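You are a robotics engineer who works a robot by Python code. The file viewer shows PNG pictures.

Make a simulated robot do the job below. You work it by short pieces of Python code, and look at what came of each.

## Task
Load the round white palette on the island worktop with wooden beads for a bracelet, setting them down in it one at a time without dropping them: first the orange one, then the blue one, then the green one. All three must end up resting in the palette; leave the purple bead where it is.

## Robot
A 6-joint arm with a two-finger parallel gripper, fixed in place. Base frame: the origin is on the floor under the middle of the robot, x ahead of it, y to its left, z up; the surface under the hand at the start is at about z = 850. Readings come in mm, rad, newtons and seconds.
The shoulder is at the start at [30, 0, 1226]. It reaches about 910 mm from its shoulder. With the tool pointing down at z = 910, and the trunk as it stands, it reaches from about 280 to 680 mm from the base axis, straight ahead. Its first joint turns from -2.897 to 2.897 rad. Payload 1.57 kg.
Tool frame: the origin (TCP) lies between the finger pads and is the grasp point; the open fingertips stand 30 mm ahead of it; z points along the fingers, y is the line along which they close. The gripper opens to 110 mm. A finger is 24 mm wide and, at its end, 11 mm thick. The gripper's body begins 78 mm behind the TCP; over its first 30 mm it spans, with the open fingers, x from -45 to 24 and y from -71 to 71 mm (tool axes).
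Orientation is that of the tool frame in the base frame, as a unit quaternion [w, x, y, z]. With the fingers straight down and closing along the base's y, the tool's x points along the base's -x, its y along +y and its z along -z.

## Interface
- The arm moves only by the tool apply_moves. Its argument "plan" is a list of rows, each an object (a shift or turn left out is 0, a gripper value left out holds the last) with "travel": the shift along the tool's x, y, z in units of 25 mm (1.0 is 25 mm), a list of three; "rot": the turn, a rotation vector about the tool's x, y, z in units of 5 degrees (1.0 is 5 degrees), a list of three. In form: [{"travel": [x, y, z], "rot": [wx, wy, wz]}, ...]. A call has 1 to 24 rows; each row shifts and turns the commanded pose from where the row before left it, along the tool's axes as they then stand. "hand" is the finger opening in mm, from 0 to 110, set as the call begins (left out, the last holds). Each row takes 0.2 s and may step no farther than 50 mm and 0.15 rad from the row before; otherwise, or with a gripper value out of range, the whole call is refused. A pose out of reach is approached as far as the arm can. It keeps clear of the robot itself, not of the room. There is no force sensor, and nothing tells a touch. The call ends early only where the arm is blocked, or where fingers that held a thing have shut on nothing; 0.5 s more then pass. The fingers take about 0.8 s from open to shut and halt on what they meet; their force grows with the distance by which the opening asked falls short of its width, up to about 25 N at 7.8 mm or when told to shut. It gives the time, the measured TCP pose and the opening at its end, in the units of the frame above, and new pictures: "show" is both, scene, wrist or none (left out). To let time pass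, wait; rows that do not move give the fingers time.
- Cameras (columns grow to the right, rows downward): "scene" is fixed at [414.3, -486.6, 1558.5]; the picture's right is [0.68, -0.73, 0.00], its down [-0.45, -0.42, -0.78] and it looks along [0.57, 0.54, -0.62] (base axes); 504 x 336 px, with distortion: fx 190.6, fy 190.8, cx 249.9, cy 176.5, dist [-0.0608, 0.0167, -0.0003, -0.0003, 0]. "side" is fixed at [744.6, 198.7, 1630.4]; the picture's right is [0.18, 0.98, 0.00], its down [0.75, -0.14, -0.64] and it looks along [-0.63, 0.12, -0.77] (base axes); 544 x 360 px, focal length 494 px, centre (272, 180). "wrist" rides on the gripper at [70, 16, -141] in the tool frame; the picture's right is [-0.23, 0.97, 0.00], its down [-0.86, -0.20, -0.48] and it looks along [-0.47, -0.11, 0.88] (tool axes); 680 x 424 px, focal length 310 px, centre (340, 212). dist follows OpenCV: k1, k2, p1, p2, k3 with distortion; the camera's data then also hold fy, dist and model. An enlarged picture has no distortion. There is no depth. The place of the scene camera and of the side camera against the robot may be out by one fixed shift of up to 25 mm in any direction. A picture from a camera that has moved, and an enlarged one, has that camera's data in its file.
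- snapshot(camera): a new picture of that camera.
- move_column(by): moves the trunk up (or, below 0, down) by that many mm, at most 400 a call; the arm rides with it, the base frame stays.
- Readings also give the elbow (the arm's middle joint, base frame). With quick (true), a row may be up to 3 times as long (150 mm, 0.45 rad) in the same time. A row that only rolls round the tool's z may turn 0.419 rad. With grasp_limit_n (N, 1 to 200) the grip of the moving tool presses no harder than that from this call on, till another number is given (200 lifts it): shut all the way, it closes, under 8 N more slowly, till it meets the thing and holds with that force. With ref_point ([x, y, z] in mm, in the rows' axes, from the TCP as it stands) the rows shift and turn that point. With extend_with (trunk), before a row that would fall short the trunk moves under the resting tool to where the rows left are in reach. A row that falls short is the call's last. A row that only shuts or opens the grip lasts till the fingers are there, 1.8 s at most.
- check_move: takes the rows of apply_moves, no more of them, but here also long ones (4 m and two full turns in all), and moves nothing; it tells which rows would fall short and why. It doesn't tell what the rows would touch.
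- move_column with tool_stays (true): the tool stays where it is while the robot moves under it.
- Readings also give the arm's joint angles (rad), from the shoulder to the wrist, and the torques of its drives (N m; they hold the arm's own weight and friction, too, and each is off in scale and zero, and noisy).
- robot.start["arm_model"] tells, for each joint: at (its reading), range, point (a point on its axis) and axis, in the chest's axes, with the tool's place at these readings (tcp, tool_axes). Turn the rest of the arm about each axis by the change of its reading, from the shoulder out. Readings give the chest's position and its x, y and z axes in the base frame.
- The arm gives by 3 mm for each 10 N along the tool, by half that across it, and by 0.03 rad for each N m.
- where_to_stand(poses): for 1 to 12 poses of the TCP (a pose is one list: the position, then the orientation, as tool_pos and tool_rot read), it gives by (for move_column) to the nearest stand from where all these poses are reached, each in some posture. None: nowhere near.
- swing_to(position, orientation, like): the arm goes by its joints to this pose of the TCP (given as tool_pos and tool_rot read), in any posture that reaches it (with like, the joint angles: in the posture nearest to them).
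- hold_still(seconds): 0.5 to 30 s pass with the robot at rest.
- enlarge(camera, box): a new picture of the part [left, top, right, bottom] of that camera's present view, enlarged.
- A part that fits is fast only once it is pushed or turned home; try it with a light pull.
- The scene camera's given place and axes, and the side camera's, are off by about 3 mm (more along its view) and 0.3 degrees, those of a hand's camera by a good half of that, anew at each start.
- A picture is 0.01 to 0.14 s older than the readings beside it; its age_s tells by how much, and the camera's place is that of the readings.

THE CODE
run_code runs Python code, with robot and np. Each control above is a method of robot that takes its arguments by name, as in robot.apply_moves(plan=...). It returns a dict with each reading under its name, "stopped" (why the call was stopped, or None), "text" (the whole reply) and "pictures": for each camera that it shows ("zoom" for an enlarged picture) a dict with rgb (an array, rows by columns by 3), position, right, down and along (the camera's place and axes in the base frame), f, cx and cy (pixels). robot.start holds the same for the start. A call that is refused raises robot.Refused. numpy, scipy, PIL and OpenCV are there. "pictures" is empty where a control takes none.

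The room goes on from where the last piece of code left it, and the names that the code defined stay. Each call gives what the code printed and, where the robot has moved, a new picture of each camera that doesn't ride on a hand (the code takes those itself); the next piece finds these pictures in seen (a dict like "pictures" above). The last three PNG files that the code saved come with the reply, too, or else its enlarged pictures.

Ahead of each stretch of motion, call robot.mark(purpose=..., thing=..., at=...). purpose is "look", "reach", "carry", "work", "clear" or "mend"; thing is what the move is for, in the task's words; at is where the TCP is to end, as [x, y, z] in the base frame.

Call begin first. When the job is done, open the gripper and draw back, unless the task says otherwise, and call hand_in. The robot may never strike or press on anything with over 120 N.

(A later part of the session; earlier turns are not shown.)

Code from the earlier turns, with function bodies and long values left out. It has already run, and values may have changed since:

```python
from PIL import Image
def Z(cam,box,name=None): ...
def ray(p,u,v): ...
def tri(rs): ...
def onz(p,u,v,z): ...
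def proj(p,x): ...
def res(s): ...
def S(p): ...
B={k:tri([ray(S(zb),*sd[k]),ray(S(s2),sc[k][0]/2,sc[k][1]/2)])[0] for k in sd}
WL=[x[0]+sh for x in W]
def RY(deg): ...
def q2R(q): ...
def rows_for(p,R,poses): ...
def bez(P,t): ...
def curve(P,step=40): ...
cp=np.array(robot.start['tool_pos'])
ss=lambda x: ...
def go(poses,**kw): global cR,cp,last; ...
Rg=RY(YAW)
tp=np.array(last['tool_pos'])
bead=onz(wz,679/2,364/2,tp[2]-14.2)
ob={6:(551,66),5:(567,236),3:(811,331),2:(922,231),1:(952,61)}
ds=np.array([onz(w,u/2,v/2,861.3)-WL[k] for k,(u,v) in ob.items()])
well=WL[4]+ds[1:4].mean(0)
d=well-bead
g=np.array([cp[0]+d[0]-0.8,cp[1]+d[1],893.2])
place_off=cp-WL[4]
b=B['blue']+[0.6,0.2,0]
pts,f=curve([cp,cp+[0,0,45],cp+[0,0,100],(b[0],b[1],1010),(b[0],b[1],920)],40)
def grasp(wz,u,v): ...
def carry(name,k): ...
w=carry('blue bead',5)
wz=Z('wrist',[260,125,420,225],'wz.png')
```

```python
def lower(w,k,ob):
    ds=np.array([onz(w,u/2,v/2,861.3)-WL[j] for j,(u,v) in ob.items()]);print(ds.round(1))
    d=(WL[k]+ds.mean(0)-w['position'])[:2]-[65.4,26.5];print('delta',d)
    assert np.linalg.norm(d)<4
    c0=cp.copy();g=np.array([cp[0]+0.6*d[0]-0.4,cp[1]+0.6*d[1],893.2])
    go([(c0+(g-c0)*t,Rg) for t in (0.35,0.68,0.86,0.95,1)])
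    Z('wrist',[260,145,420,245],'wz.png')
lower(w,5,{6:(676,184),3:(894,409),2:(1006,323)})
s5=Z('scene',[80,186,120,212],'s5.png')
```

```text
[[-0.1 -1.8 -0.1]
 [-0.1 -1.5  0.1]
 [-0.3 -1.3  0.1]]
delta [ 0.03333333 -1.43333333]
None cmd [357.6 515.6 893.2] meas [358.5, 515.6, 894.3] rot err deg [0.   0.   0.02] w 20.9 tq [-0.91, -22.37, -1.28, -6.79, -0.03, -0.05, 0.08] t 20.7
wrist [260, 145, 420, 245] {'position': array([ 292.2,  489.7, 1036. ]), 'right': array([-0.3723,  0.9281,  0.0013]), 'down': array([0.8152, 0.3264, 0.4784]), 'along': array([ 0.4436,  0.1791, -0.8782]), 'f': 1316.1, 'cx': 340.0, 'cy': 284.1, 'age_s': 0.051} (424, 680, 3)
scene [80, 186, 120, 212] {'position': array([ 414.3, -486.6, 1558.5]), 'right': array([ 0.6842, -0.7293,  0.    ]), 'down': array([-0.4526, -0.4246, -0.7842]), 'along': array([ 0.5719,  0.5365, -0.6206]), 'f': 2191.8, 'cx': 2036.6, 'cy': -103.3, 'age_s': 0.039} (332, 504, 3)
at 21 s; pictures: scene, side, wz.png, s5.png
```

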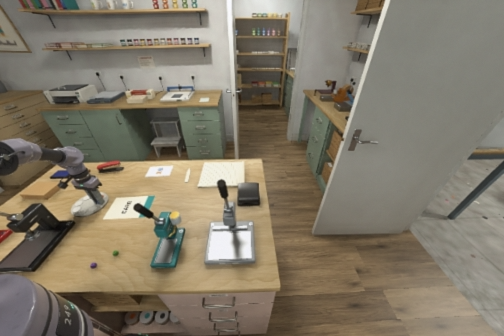

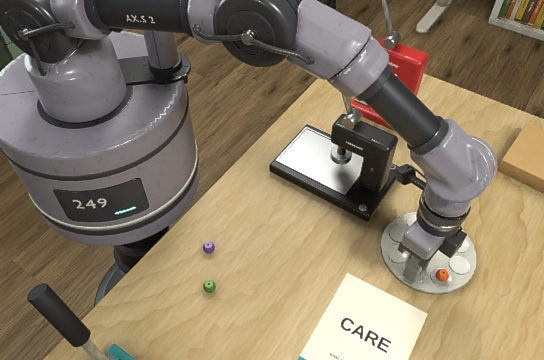

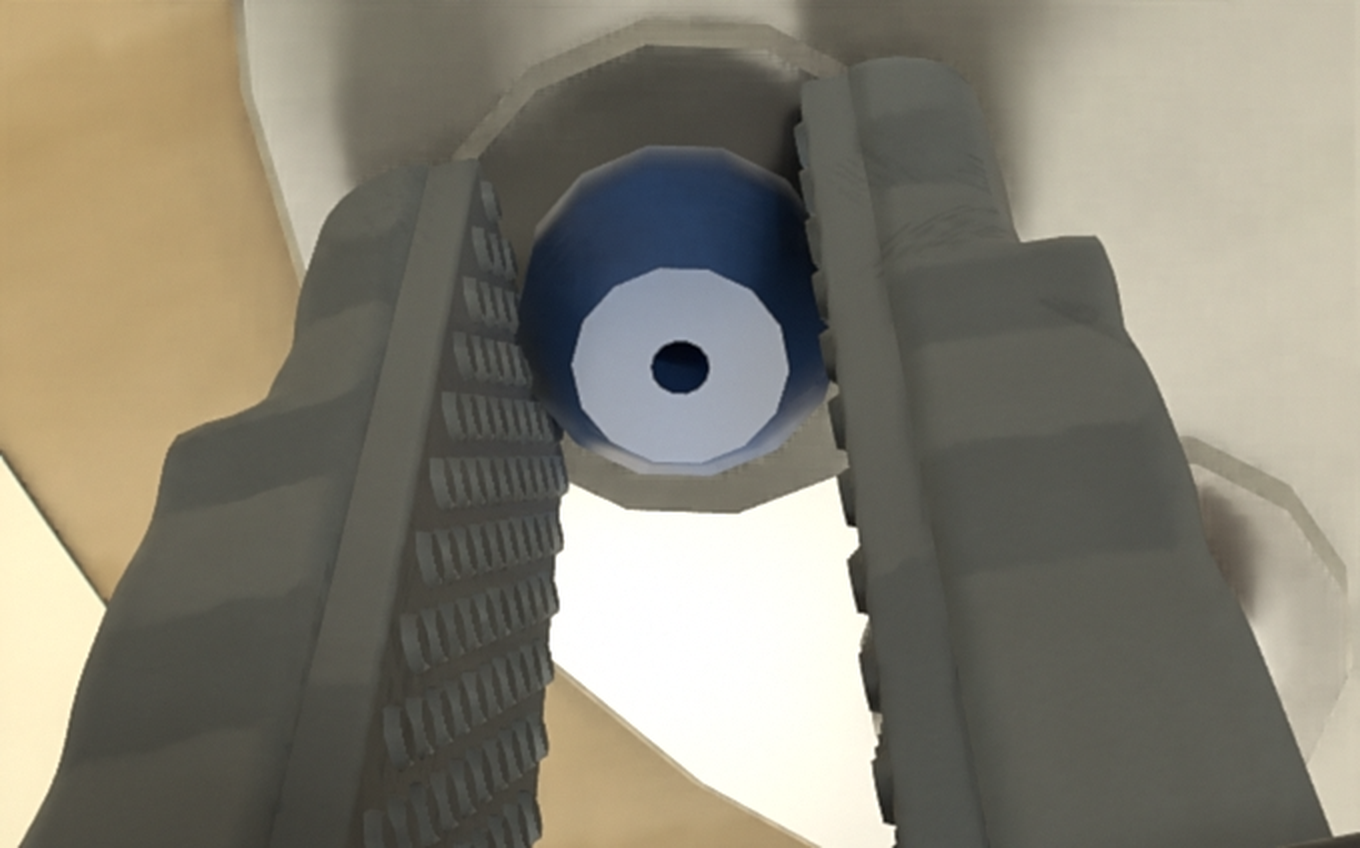

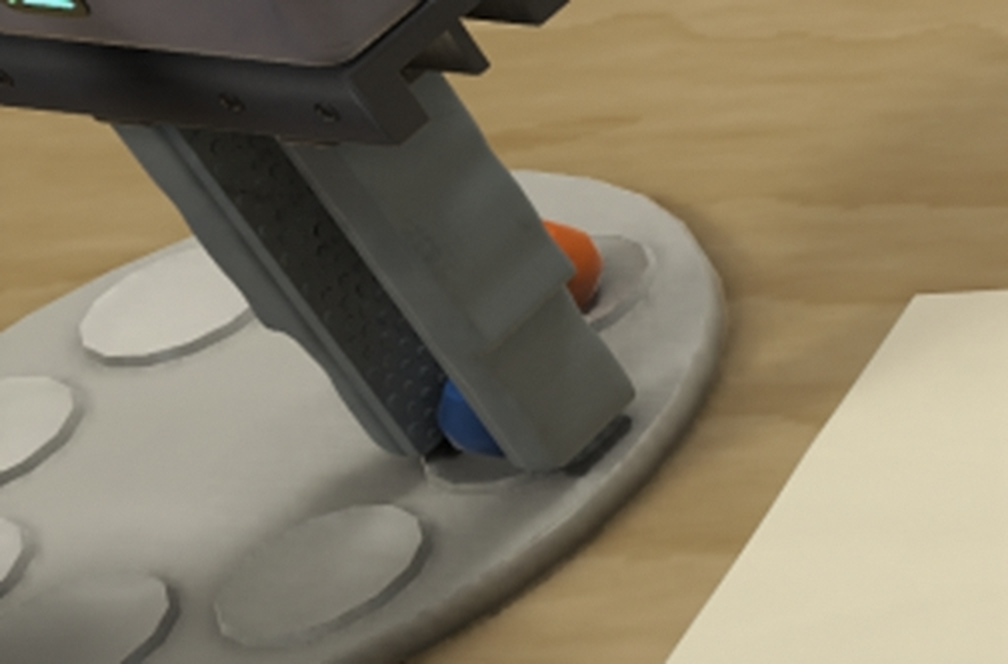

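```python
s6=Z('scene',[100,195,200,275],'s6.png')
for z in (850,963,1030,1130):
    print(z,proj(S(s6),[317,162,z])*2)
sv=seen['side']
print(onz(S(sv),113,345,875))
```

```text
scene [100, 195, 200, 275] {'position': array([ 414.3, -486.6, 1558.5]), 'right': array([ 0.6842, -0.7293,  0.    ]), 'down': array([-0.4526, -0.4246, -0.7842]), 'along': array([ 0.5719,  0.5365, -0.6206]), 'f': 749.9, 'cx': 658.5, 'cy': -73.1, 'age_s': 0.039} (332, 504, 3)
850 [231.15846393 491.12966356]
963 [117.37945682 359.32779333]
1030 [ 37.9113838 267.2717901]
1130 [-102.43079271  104.69908178]
[397.7   5.6 875. ]
at 21 s; pictures: s6.png
```

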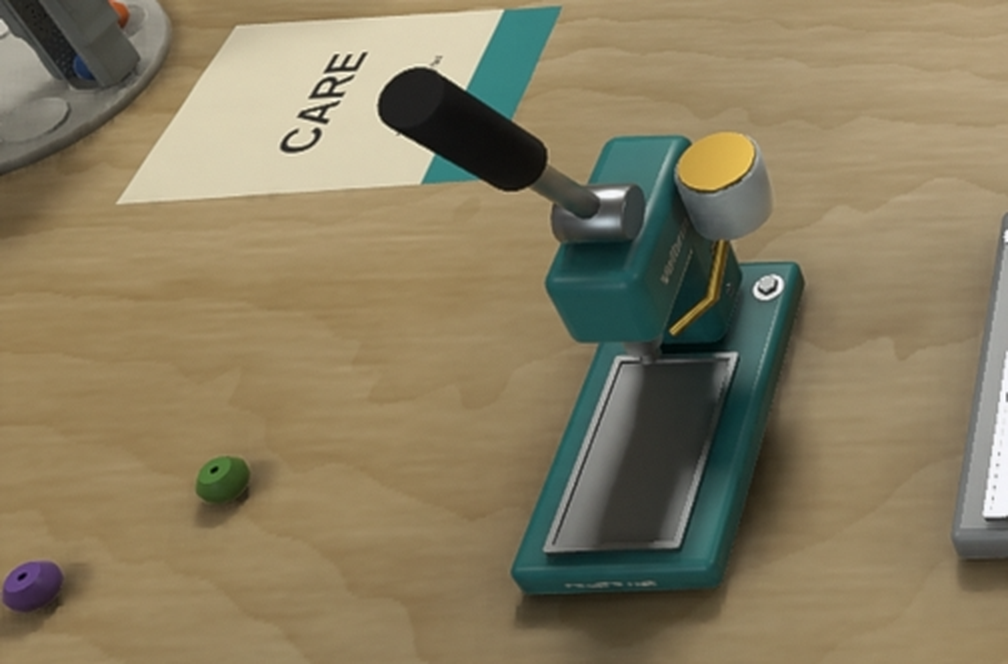

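```python
robot.mark(purpose='clear',thing='blue bead',at=[float(x) for x in cp])
r=go([(cp,Rg)],hand=42)
Z('wrist',[260,145,420,245],'wrel.png')
b=B['green']+[-0.2,-0.6,0]
robot.mark(purpose='reach',thing='green bead',at=[float(b[0]),float(b[1]),885])
pts,f=curve([cp,cp+[0,0,45],cp+[0,0,100],(b[0],b[1],1010),(b[0],b[1],920)],40)
r=go([(p,Rg) for p in pts],show='wrist')
wz=Z('wrist',[260,115,420,215],'wz.png')
d3=Z('side',[370,195,490,305],'d3.png')
```

```text
None cmd [357.6 515.6 893.2] meas [357.7, 515.6, 893.4] rot err deg [0.   0.   0.02] w 41.5 tq [-1.3, -24.13, -1.29, -6.71, 0.07, -0.03, 0.13] t 21.5
wrist [260, 145, 420, 245] {'position': array([ 293.5,  489.3, 1034.5]), 'right': array([-3.744e-01,  9.273e-01,  3.000e-04]), 'down': array([0.814 , 0.3285, 0.479 ]), 'along': array([ 0.4441,  0.1795, -0.8778]), 'f': 1316.1, 'cx': 340.0, 'cy': 284.1, 'age_s': 0.05} (424, 680, 3)
None cmd [317.  161.6 920. ] meas [318.7, 162.8, 919.7] rot err deg [0.   0.   0.02] w 41.5 tq [-1.62, -15.47, -1.04, -2.82, 0.02, -0.05, 0.02] t 24.5
wrist [260, 115, 420, 215] {'position': array([ 252.1,  135. , 1061.5]), 'right': array([-0.3725,  0.9281,  0.0025]), 'down': array([0.8155, 0.326 , 0.4781]), 'along': array([ 0.4429,  0.1802, -0.8783]), 'f': 1316.1, 'cx': 340.0, 'cy': 411.3, 'age_s': 0.046} (424, 680, 3)
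side [370, 195, 490, 305] {'position': array([ 744.6,  198.7, 1630.4]), 'right': array([0.1838, 0.983 , 0.    ]), 'down': array([ 0.7545, -0.1411, -0.641 ]), 'along': array([-0.6301,  0.1178, -0.7676]), 'f': 1618.5, 'cx': -245.1, 'cy': -49.1, 'age_s': 0.047} (360, 544, 3)
at 25 s; pictures: scene, side, wrel.png, wz.png, d3.png
```

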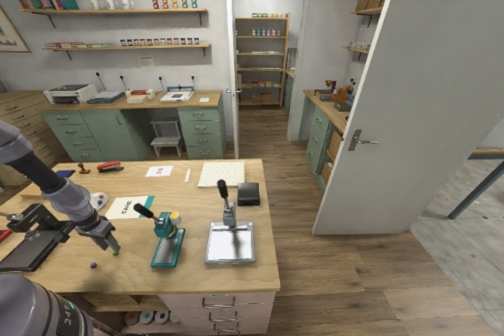

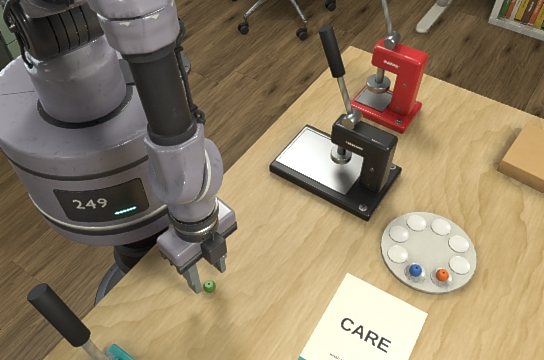

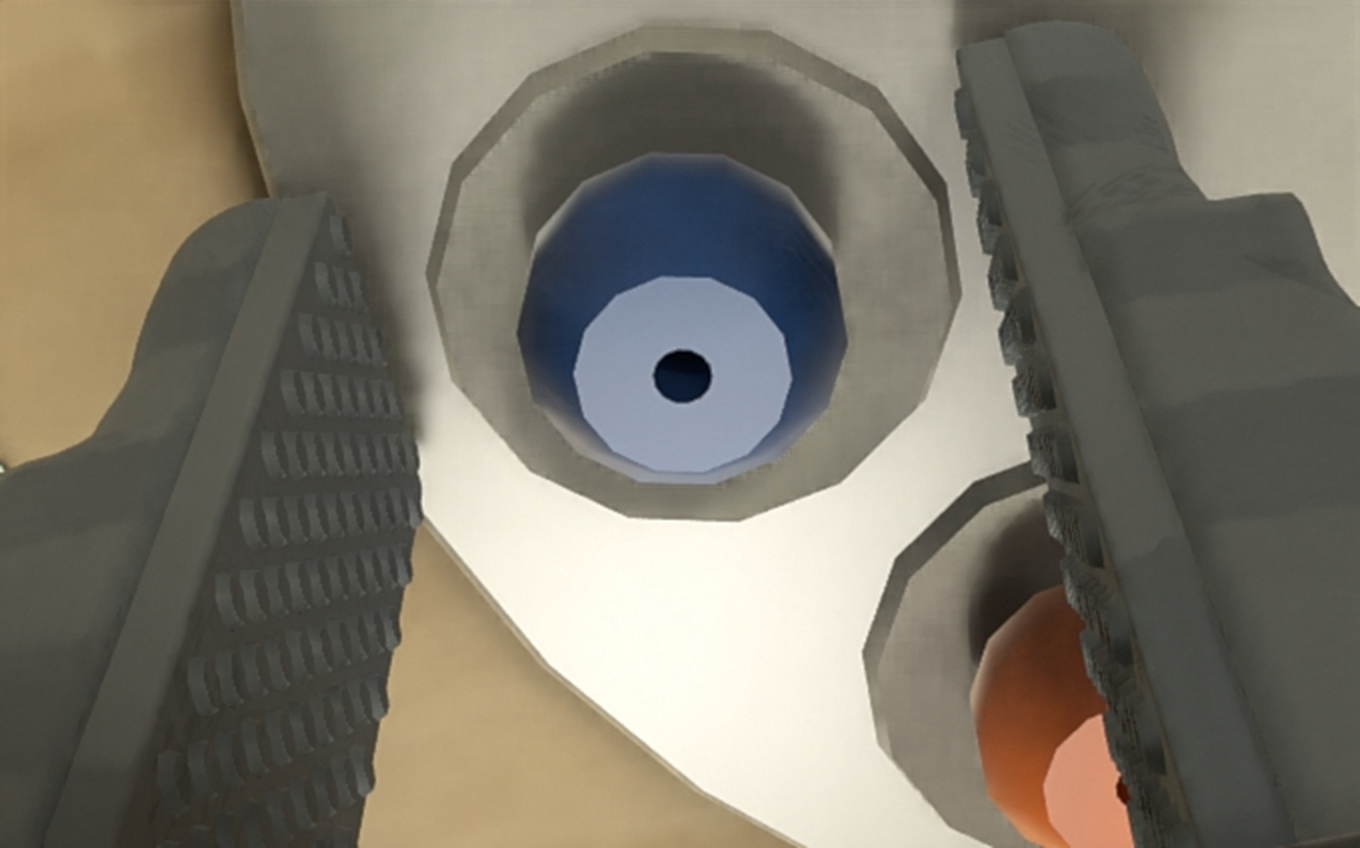

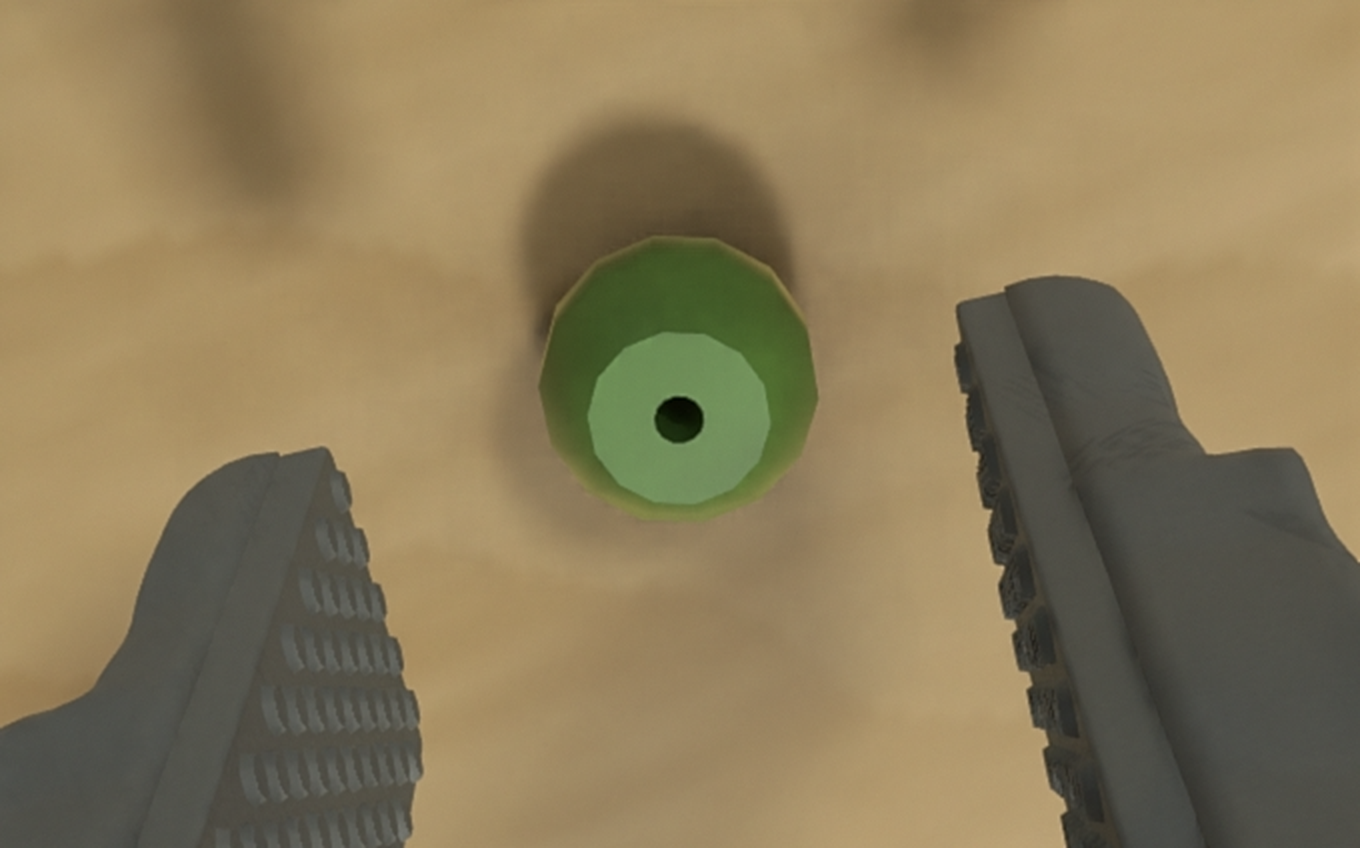

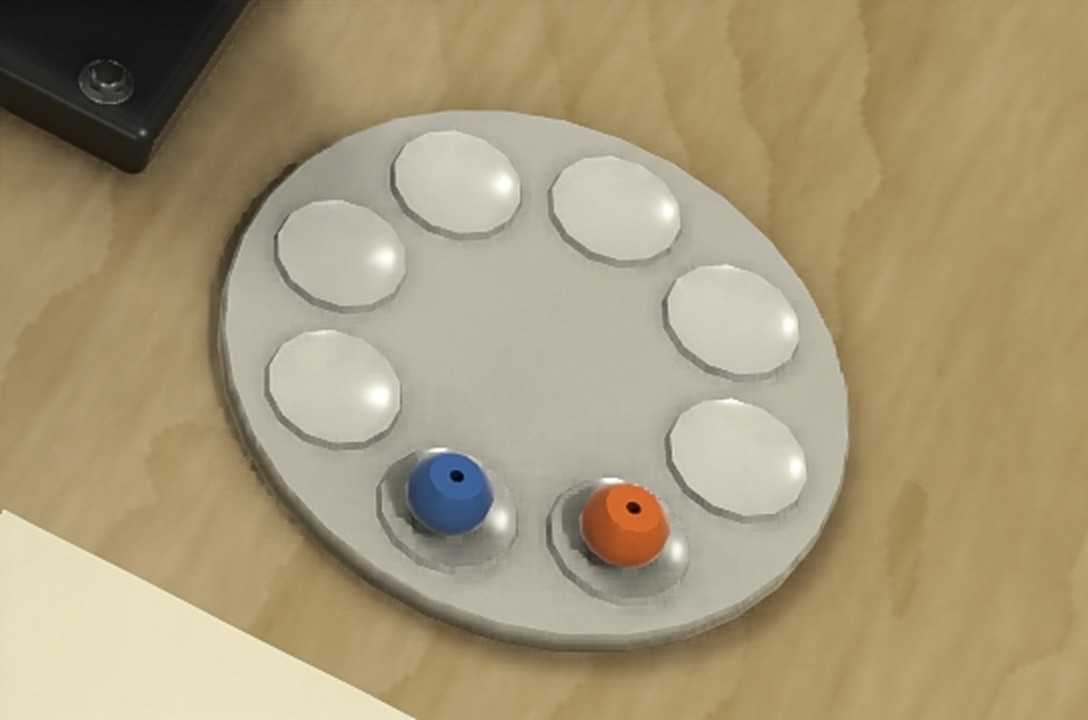

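```python
grasp(wz,679,419)
w=carry('green bead',6)
wz=Z('wrist',[260,125,420,225],'wz.png')
```

```text
bead [316.4 161.2 869.2] delta [-1.  -0.2]
None cmd [316.  161.4 885.3] meas [316.5, 161.6, 884.2] rot err deg [0.   0.   0.02] w 41.5 tq [-1.39, -15.91, -1.4, -2.4, 0.02, -0.08, 0.05] t 25.6
None cmd [316.  161.4 885.3] meas [316.4, 161.6, 884.4] rot err deg [0.   0.   0.02] w 20.6 tq [-1.5, -15.75, -1.2, -2.21, 0.0, -0.05, 0.12] t 27.5
wrist [260, 145, 420, 245] {'position': array([ 252.4,  135.1, 1026.5]), 'right': array([-0.3725,  0.928 ,  0.0013]), 'down': array([0.816 , 0.3269, 0.4766]), 'along': array([ 0.4419,  0.1786, -0.8791]), 'f': 1316.1, 'cx': 340.0, 'cy': 284.1, 'age_s': 0.042} (424, 680, 3)
None cmd [317. 500. 915.] meas [313.9, 499.2, 915.8] rot err deg [0.   0.   0.02] w 20.6 tq [-1.3, -22.86, -1.14, -6.53, 0.08, -0.03, 0.12] t 30.3
wrist [260, 125, 420, 225] {'position': array([ 249.5,  472.8, 1057.2]), 'right': array([-3.718e-01,  9.283e-01,  3.000e-04]), 'down': array([0.8148, 0.3263, 0.4792]), 'along': array([ 0.4448,  0.1784, -0.8777]), 'f': 1316.1, 'cx': 340.0, 'cy': 368.9, 'age_s': 0.038} (424, 680, 3)
at 30 s; pictures: scene, side, wg.png, w.png, wz.png
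```

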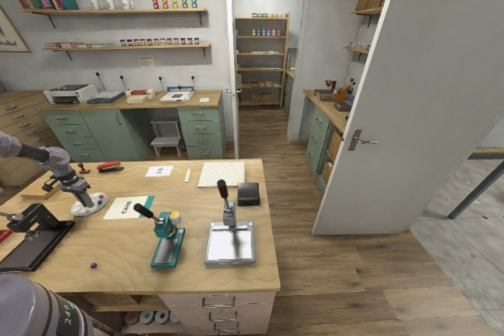

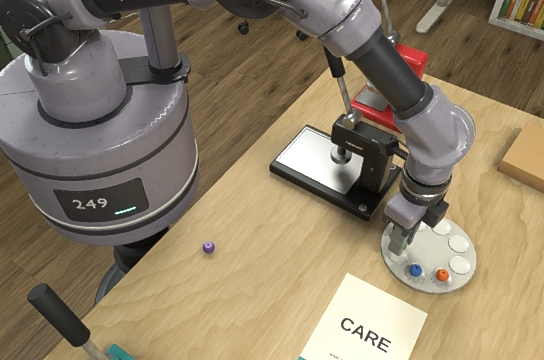

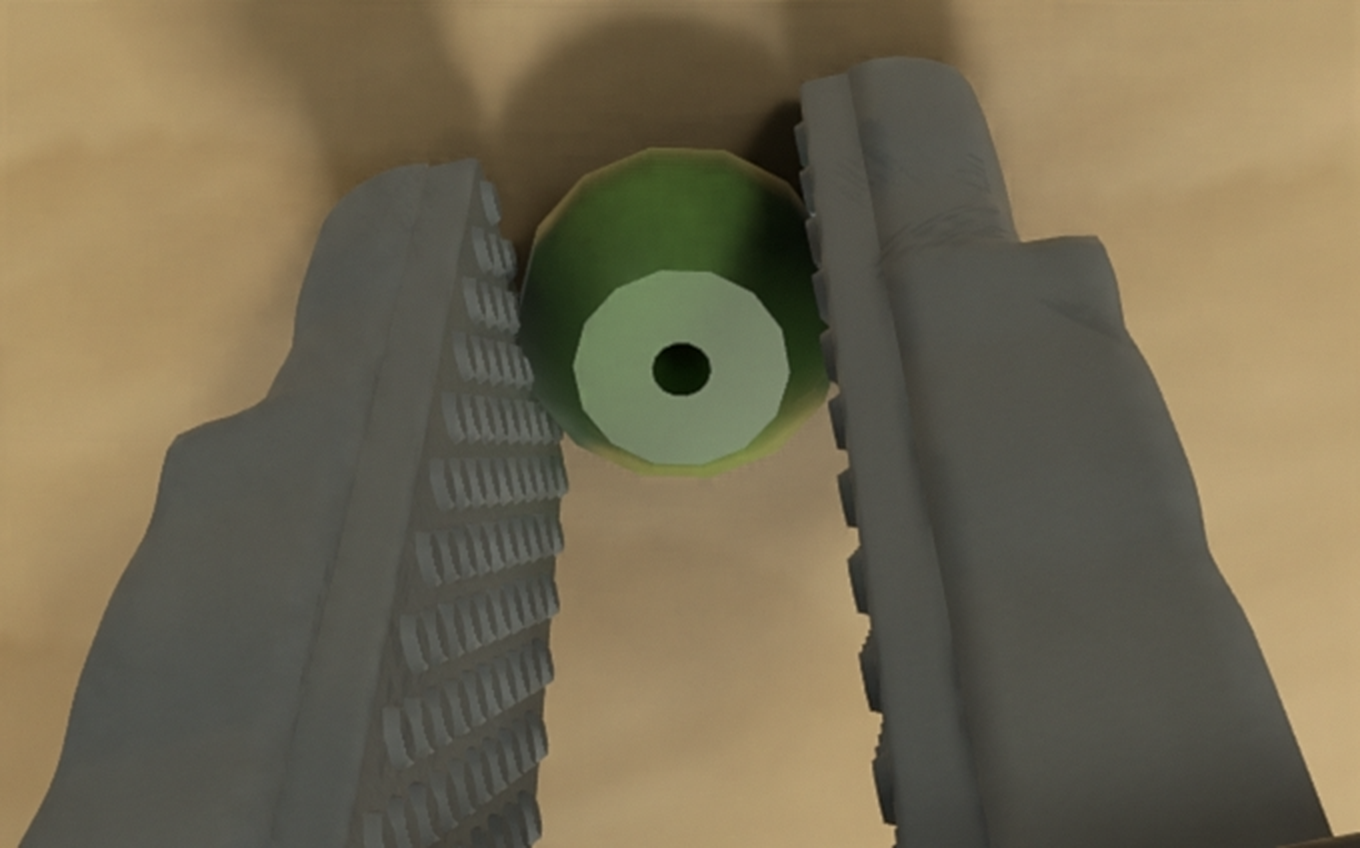

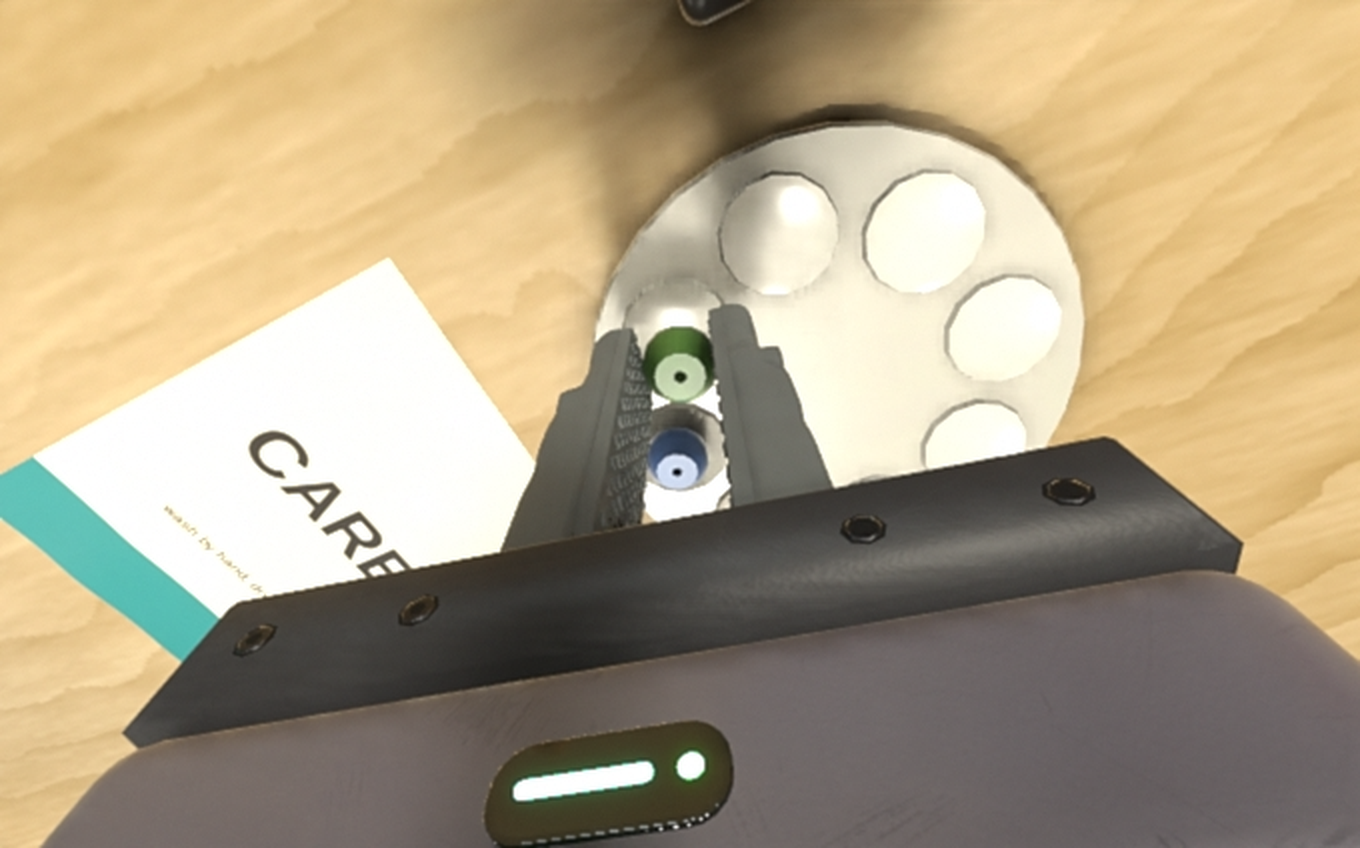

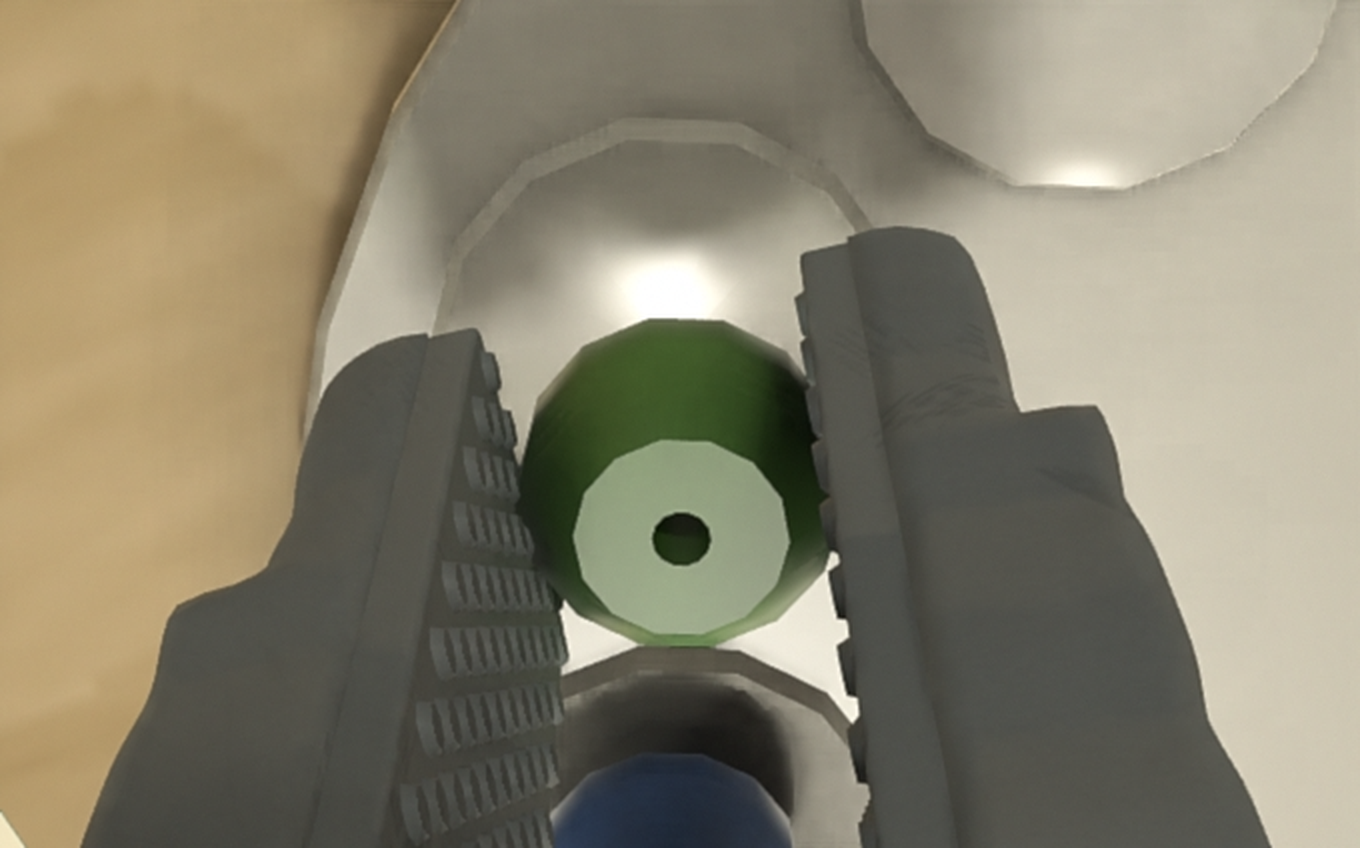

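```python
ob={7:(779,234),0:(925,232),1:(1003,329)}
ds=np.array([onz(w,u/2,v/2,861.3)-WL[j] for j,(u,v) in ob.items()]);print(ds.round(1))
d=(WL[6]+ds.mean(0)-w['position'])[:2]-[65.5,26.6];print('delta',d)
assert np.linalg.norm(d)<4
c0=cp.copy();g=np.array([cp[0]+0.6*d[0]-0.2,cp[1]+0.6*d[1]+0.5,892.9])
go([(c0+(g-c0)*t,Rg) for t in (0.35,0.68,0.86,0.95,1)])
Z('wrist',[260,145,420,245],'wz.png')
s5=Z('scene',[72,194,112,220],'s5.png')
```

```text
[[ 0.5 -1.6 -0.1]
 [ 0.3 -1.3  0.3]
 [ 0.8 -1.7  0. ]]
delta [1.73333333 0.06666667]
None cmd [317.8 500.5 892.9] meas [318.6, 501.8, 894.1] rot err deg [0.11 0.03 0.02] w 20.6 tq [-0.1, -19.74, -1.37, -4.91, -0.35, -0.04, 0.04] t 31.5
wrist [260, 145, 420, 245] {'position': array([ 251.1,  473.5, 1035.1]), 'right': array([-0.3721,  0.9282,  0.0017]), 'down': array([0.8149, 0.3258, 0.4792]), 'along': array([ 0.4442,  0.1797, -0.8777]), 'f': 1316.1, 'cx': 340.0, 'cy': 284.1, 'age_s': 0.037} (424, 680, 3)
scene [72, 194, 112, 220] {'position': array([ 414.3, -486.6, 1558.5]), 'right': array([ 0.6842, -0.7293,  0.    ]), 'down': array([-0.4526, -0.4246, -0.7842]), 'along': array([ 0.5719,  0.5365, -0.6206]), 'f': 2178.4, 'cx': 2125.9, 'cy': -197.3, 'age_s': 0.025} (332, 504, 3)
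at 32 s; pictures: scene, side, wz.png, s5.png
```

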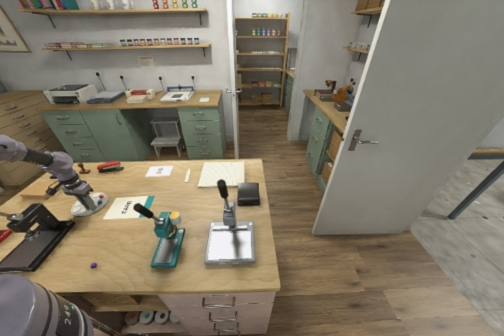

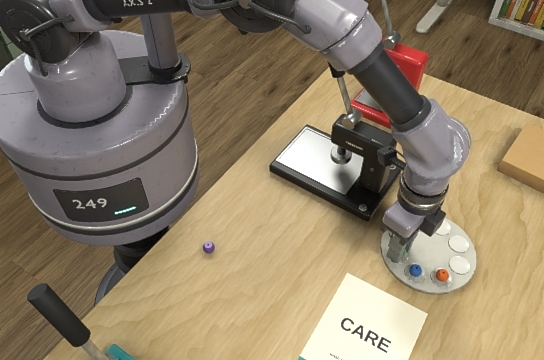

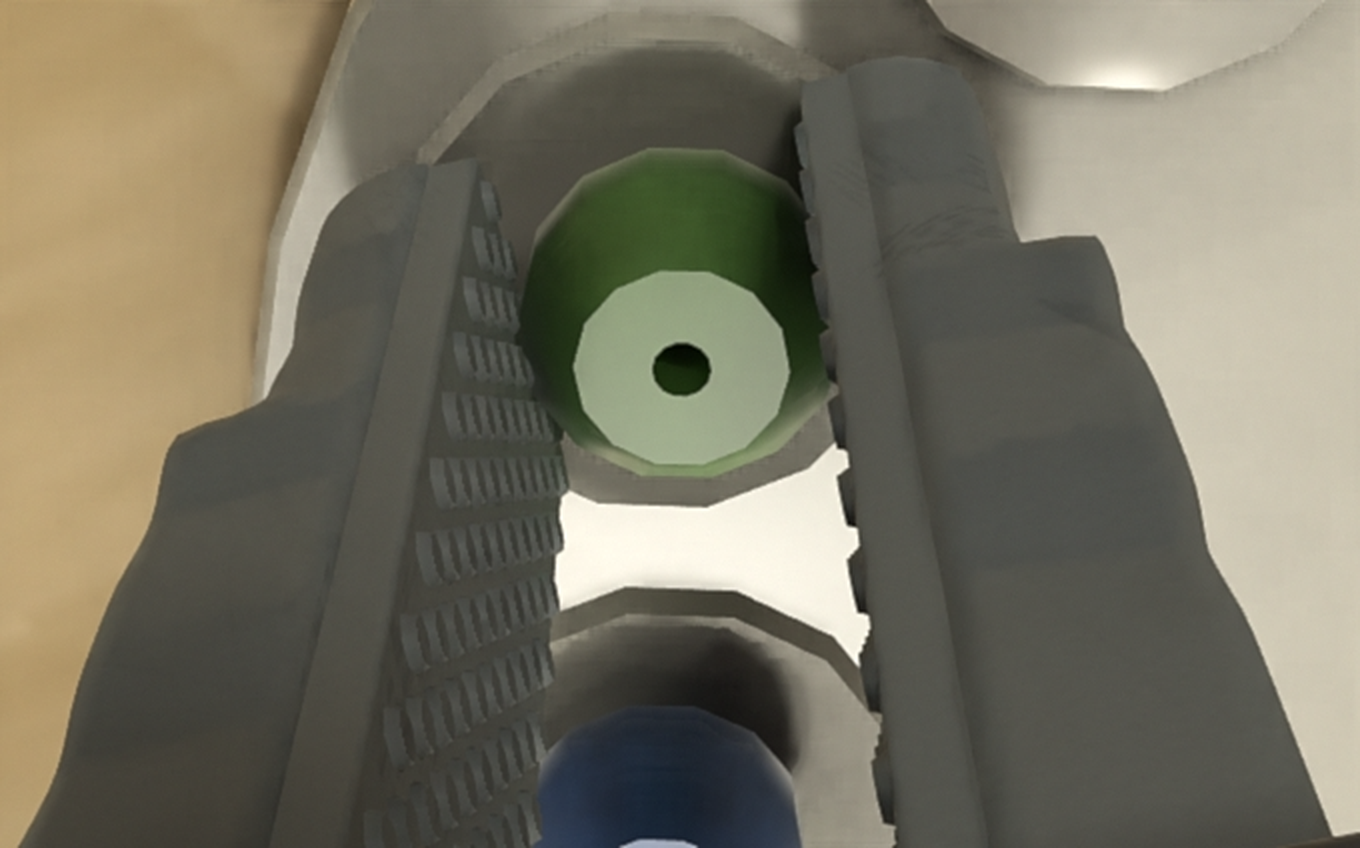

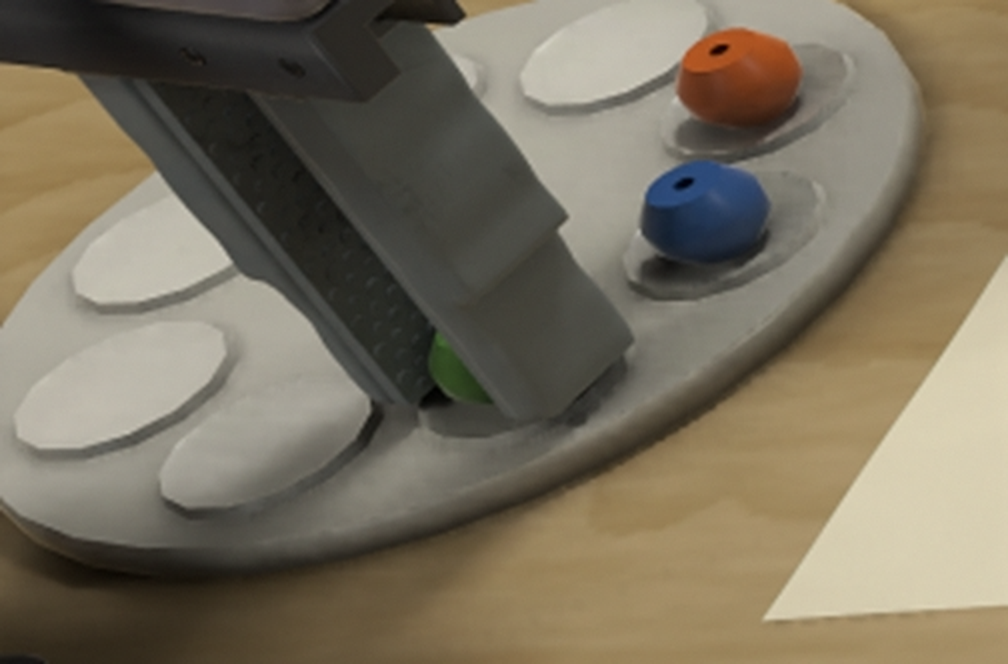

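```python
end=cp+[0,-40,130]
robot.mark(purpose='clear',thing='green bead',at=[float(x) for x in end])
r=go([(cp,Rg)],hand=42)
pts,f=curve([cp,cp+[0,0,50],cp+[0,0,95],end],40)
r=go([(p,Rg) for p in pts],show='wrist')
d3=Z('side',[370,195,490,305],'d3.png')
s5=Z('scene',[60,185,120,225],'s5.png')
d4=Z('side',[180,210,290,310],'d4.png')
```

```text
None cmd [317.8 500.5 892.9] meas [317.6, 500.0, 892.0] rot err deg [ 0.25 -0.04 -0.09] w 41.7 tq [-1.67, -23.11, -1.2, -6.17, -0.07, -0.07, 0.13] t 32.3
None cmd [ 317.8  460.5 1022.9] meas [318.0, 461.4, 1020.0] rot err deg [ 0.36 -0.01 -0.09] w 41.7 tq [-1.31, -19.9, -1.5, -6.88, -0.04, 0.0, 0.11] t 34.0
side [370, 195, 490, 305] {'position': array([ 744.6,  198.7, 1630.4]), 'right': array([0.1838, 0.983 , 0.    ]), 'down': array([ 0.7545, -0.1411, -0.641 ]), 'along': array([-0.6301,  0.1178, -0.7676]), 'f': 1618.5, 'cx': -245.1, 'cy': -49.1, 'age_s': 0.051} (360, 544, 3)
scene [60, 185, 120, 225] {'position': array([ 414.3, -486.6, 1558.5]), 'right': array([ 0.6842, -0.7293,  0.    ]), 'down': array([-0.4526, -0.4246, -0.7842]), 'along': array([ 0.5719,  0.5365, -0.6206]), 'f': 1454.3, 'cx': 1520.8, 'cy': -61.8, 'age_s': 0.038} (332, 504, 3)
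side [180, 210, 290, 310] {'position': array([ 744.6,  198.7, 1630.4]), 'right': array([0.1838, 0.983 , 0.    ]), 'down': array([ 0.7545, -0.1411, -0.641 ]), 'along': array([-0.6301,  0.1178, -0.7676]), 'f': 1780.4, 'cx': 405.2, 'cy': -108.0, 'age_s': 0.051} (360, 544, 3)
at 34 s; pictures: scene, side, d3.png, s5.png, d4.png
```

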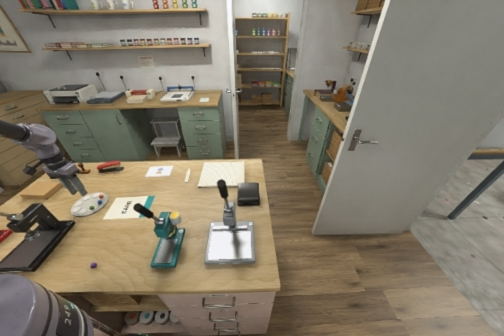

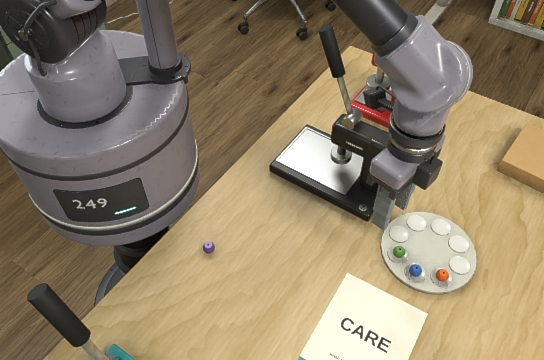

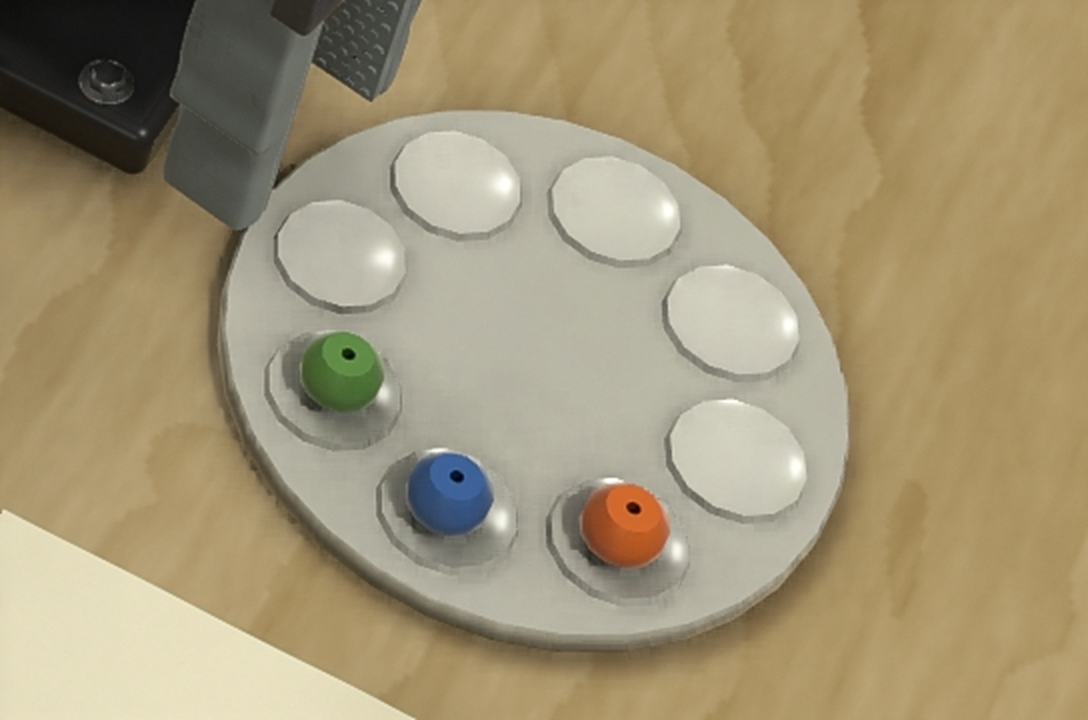

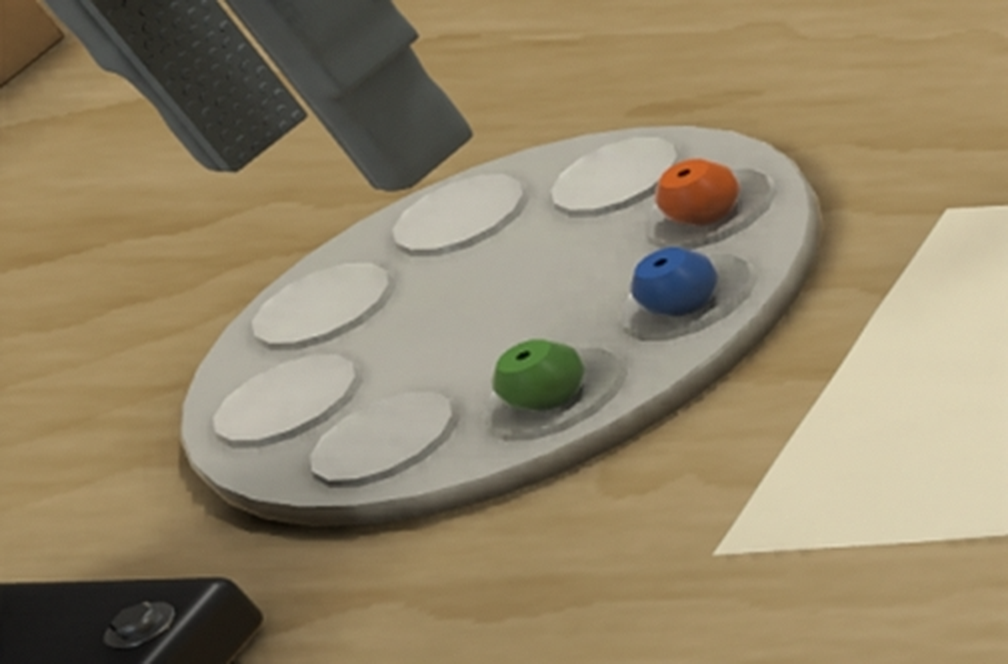

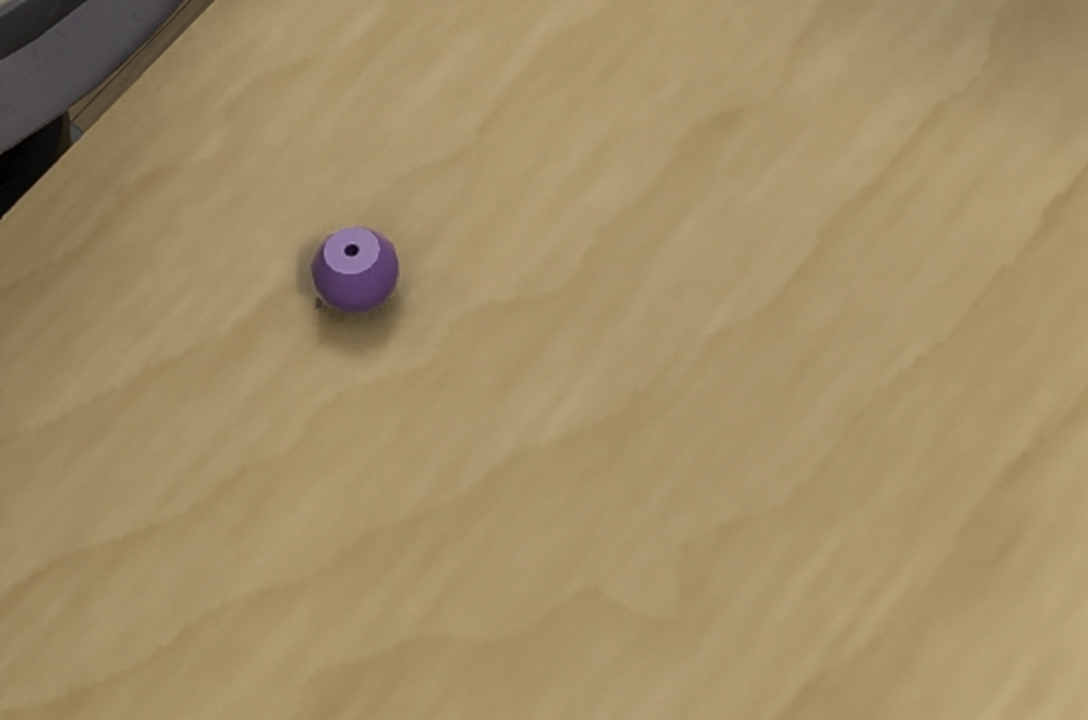

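Request:
hand_in()

```text
Handed in.
```

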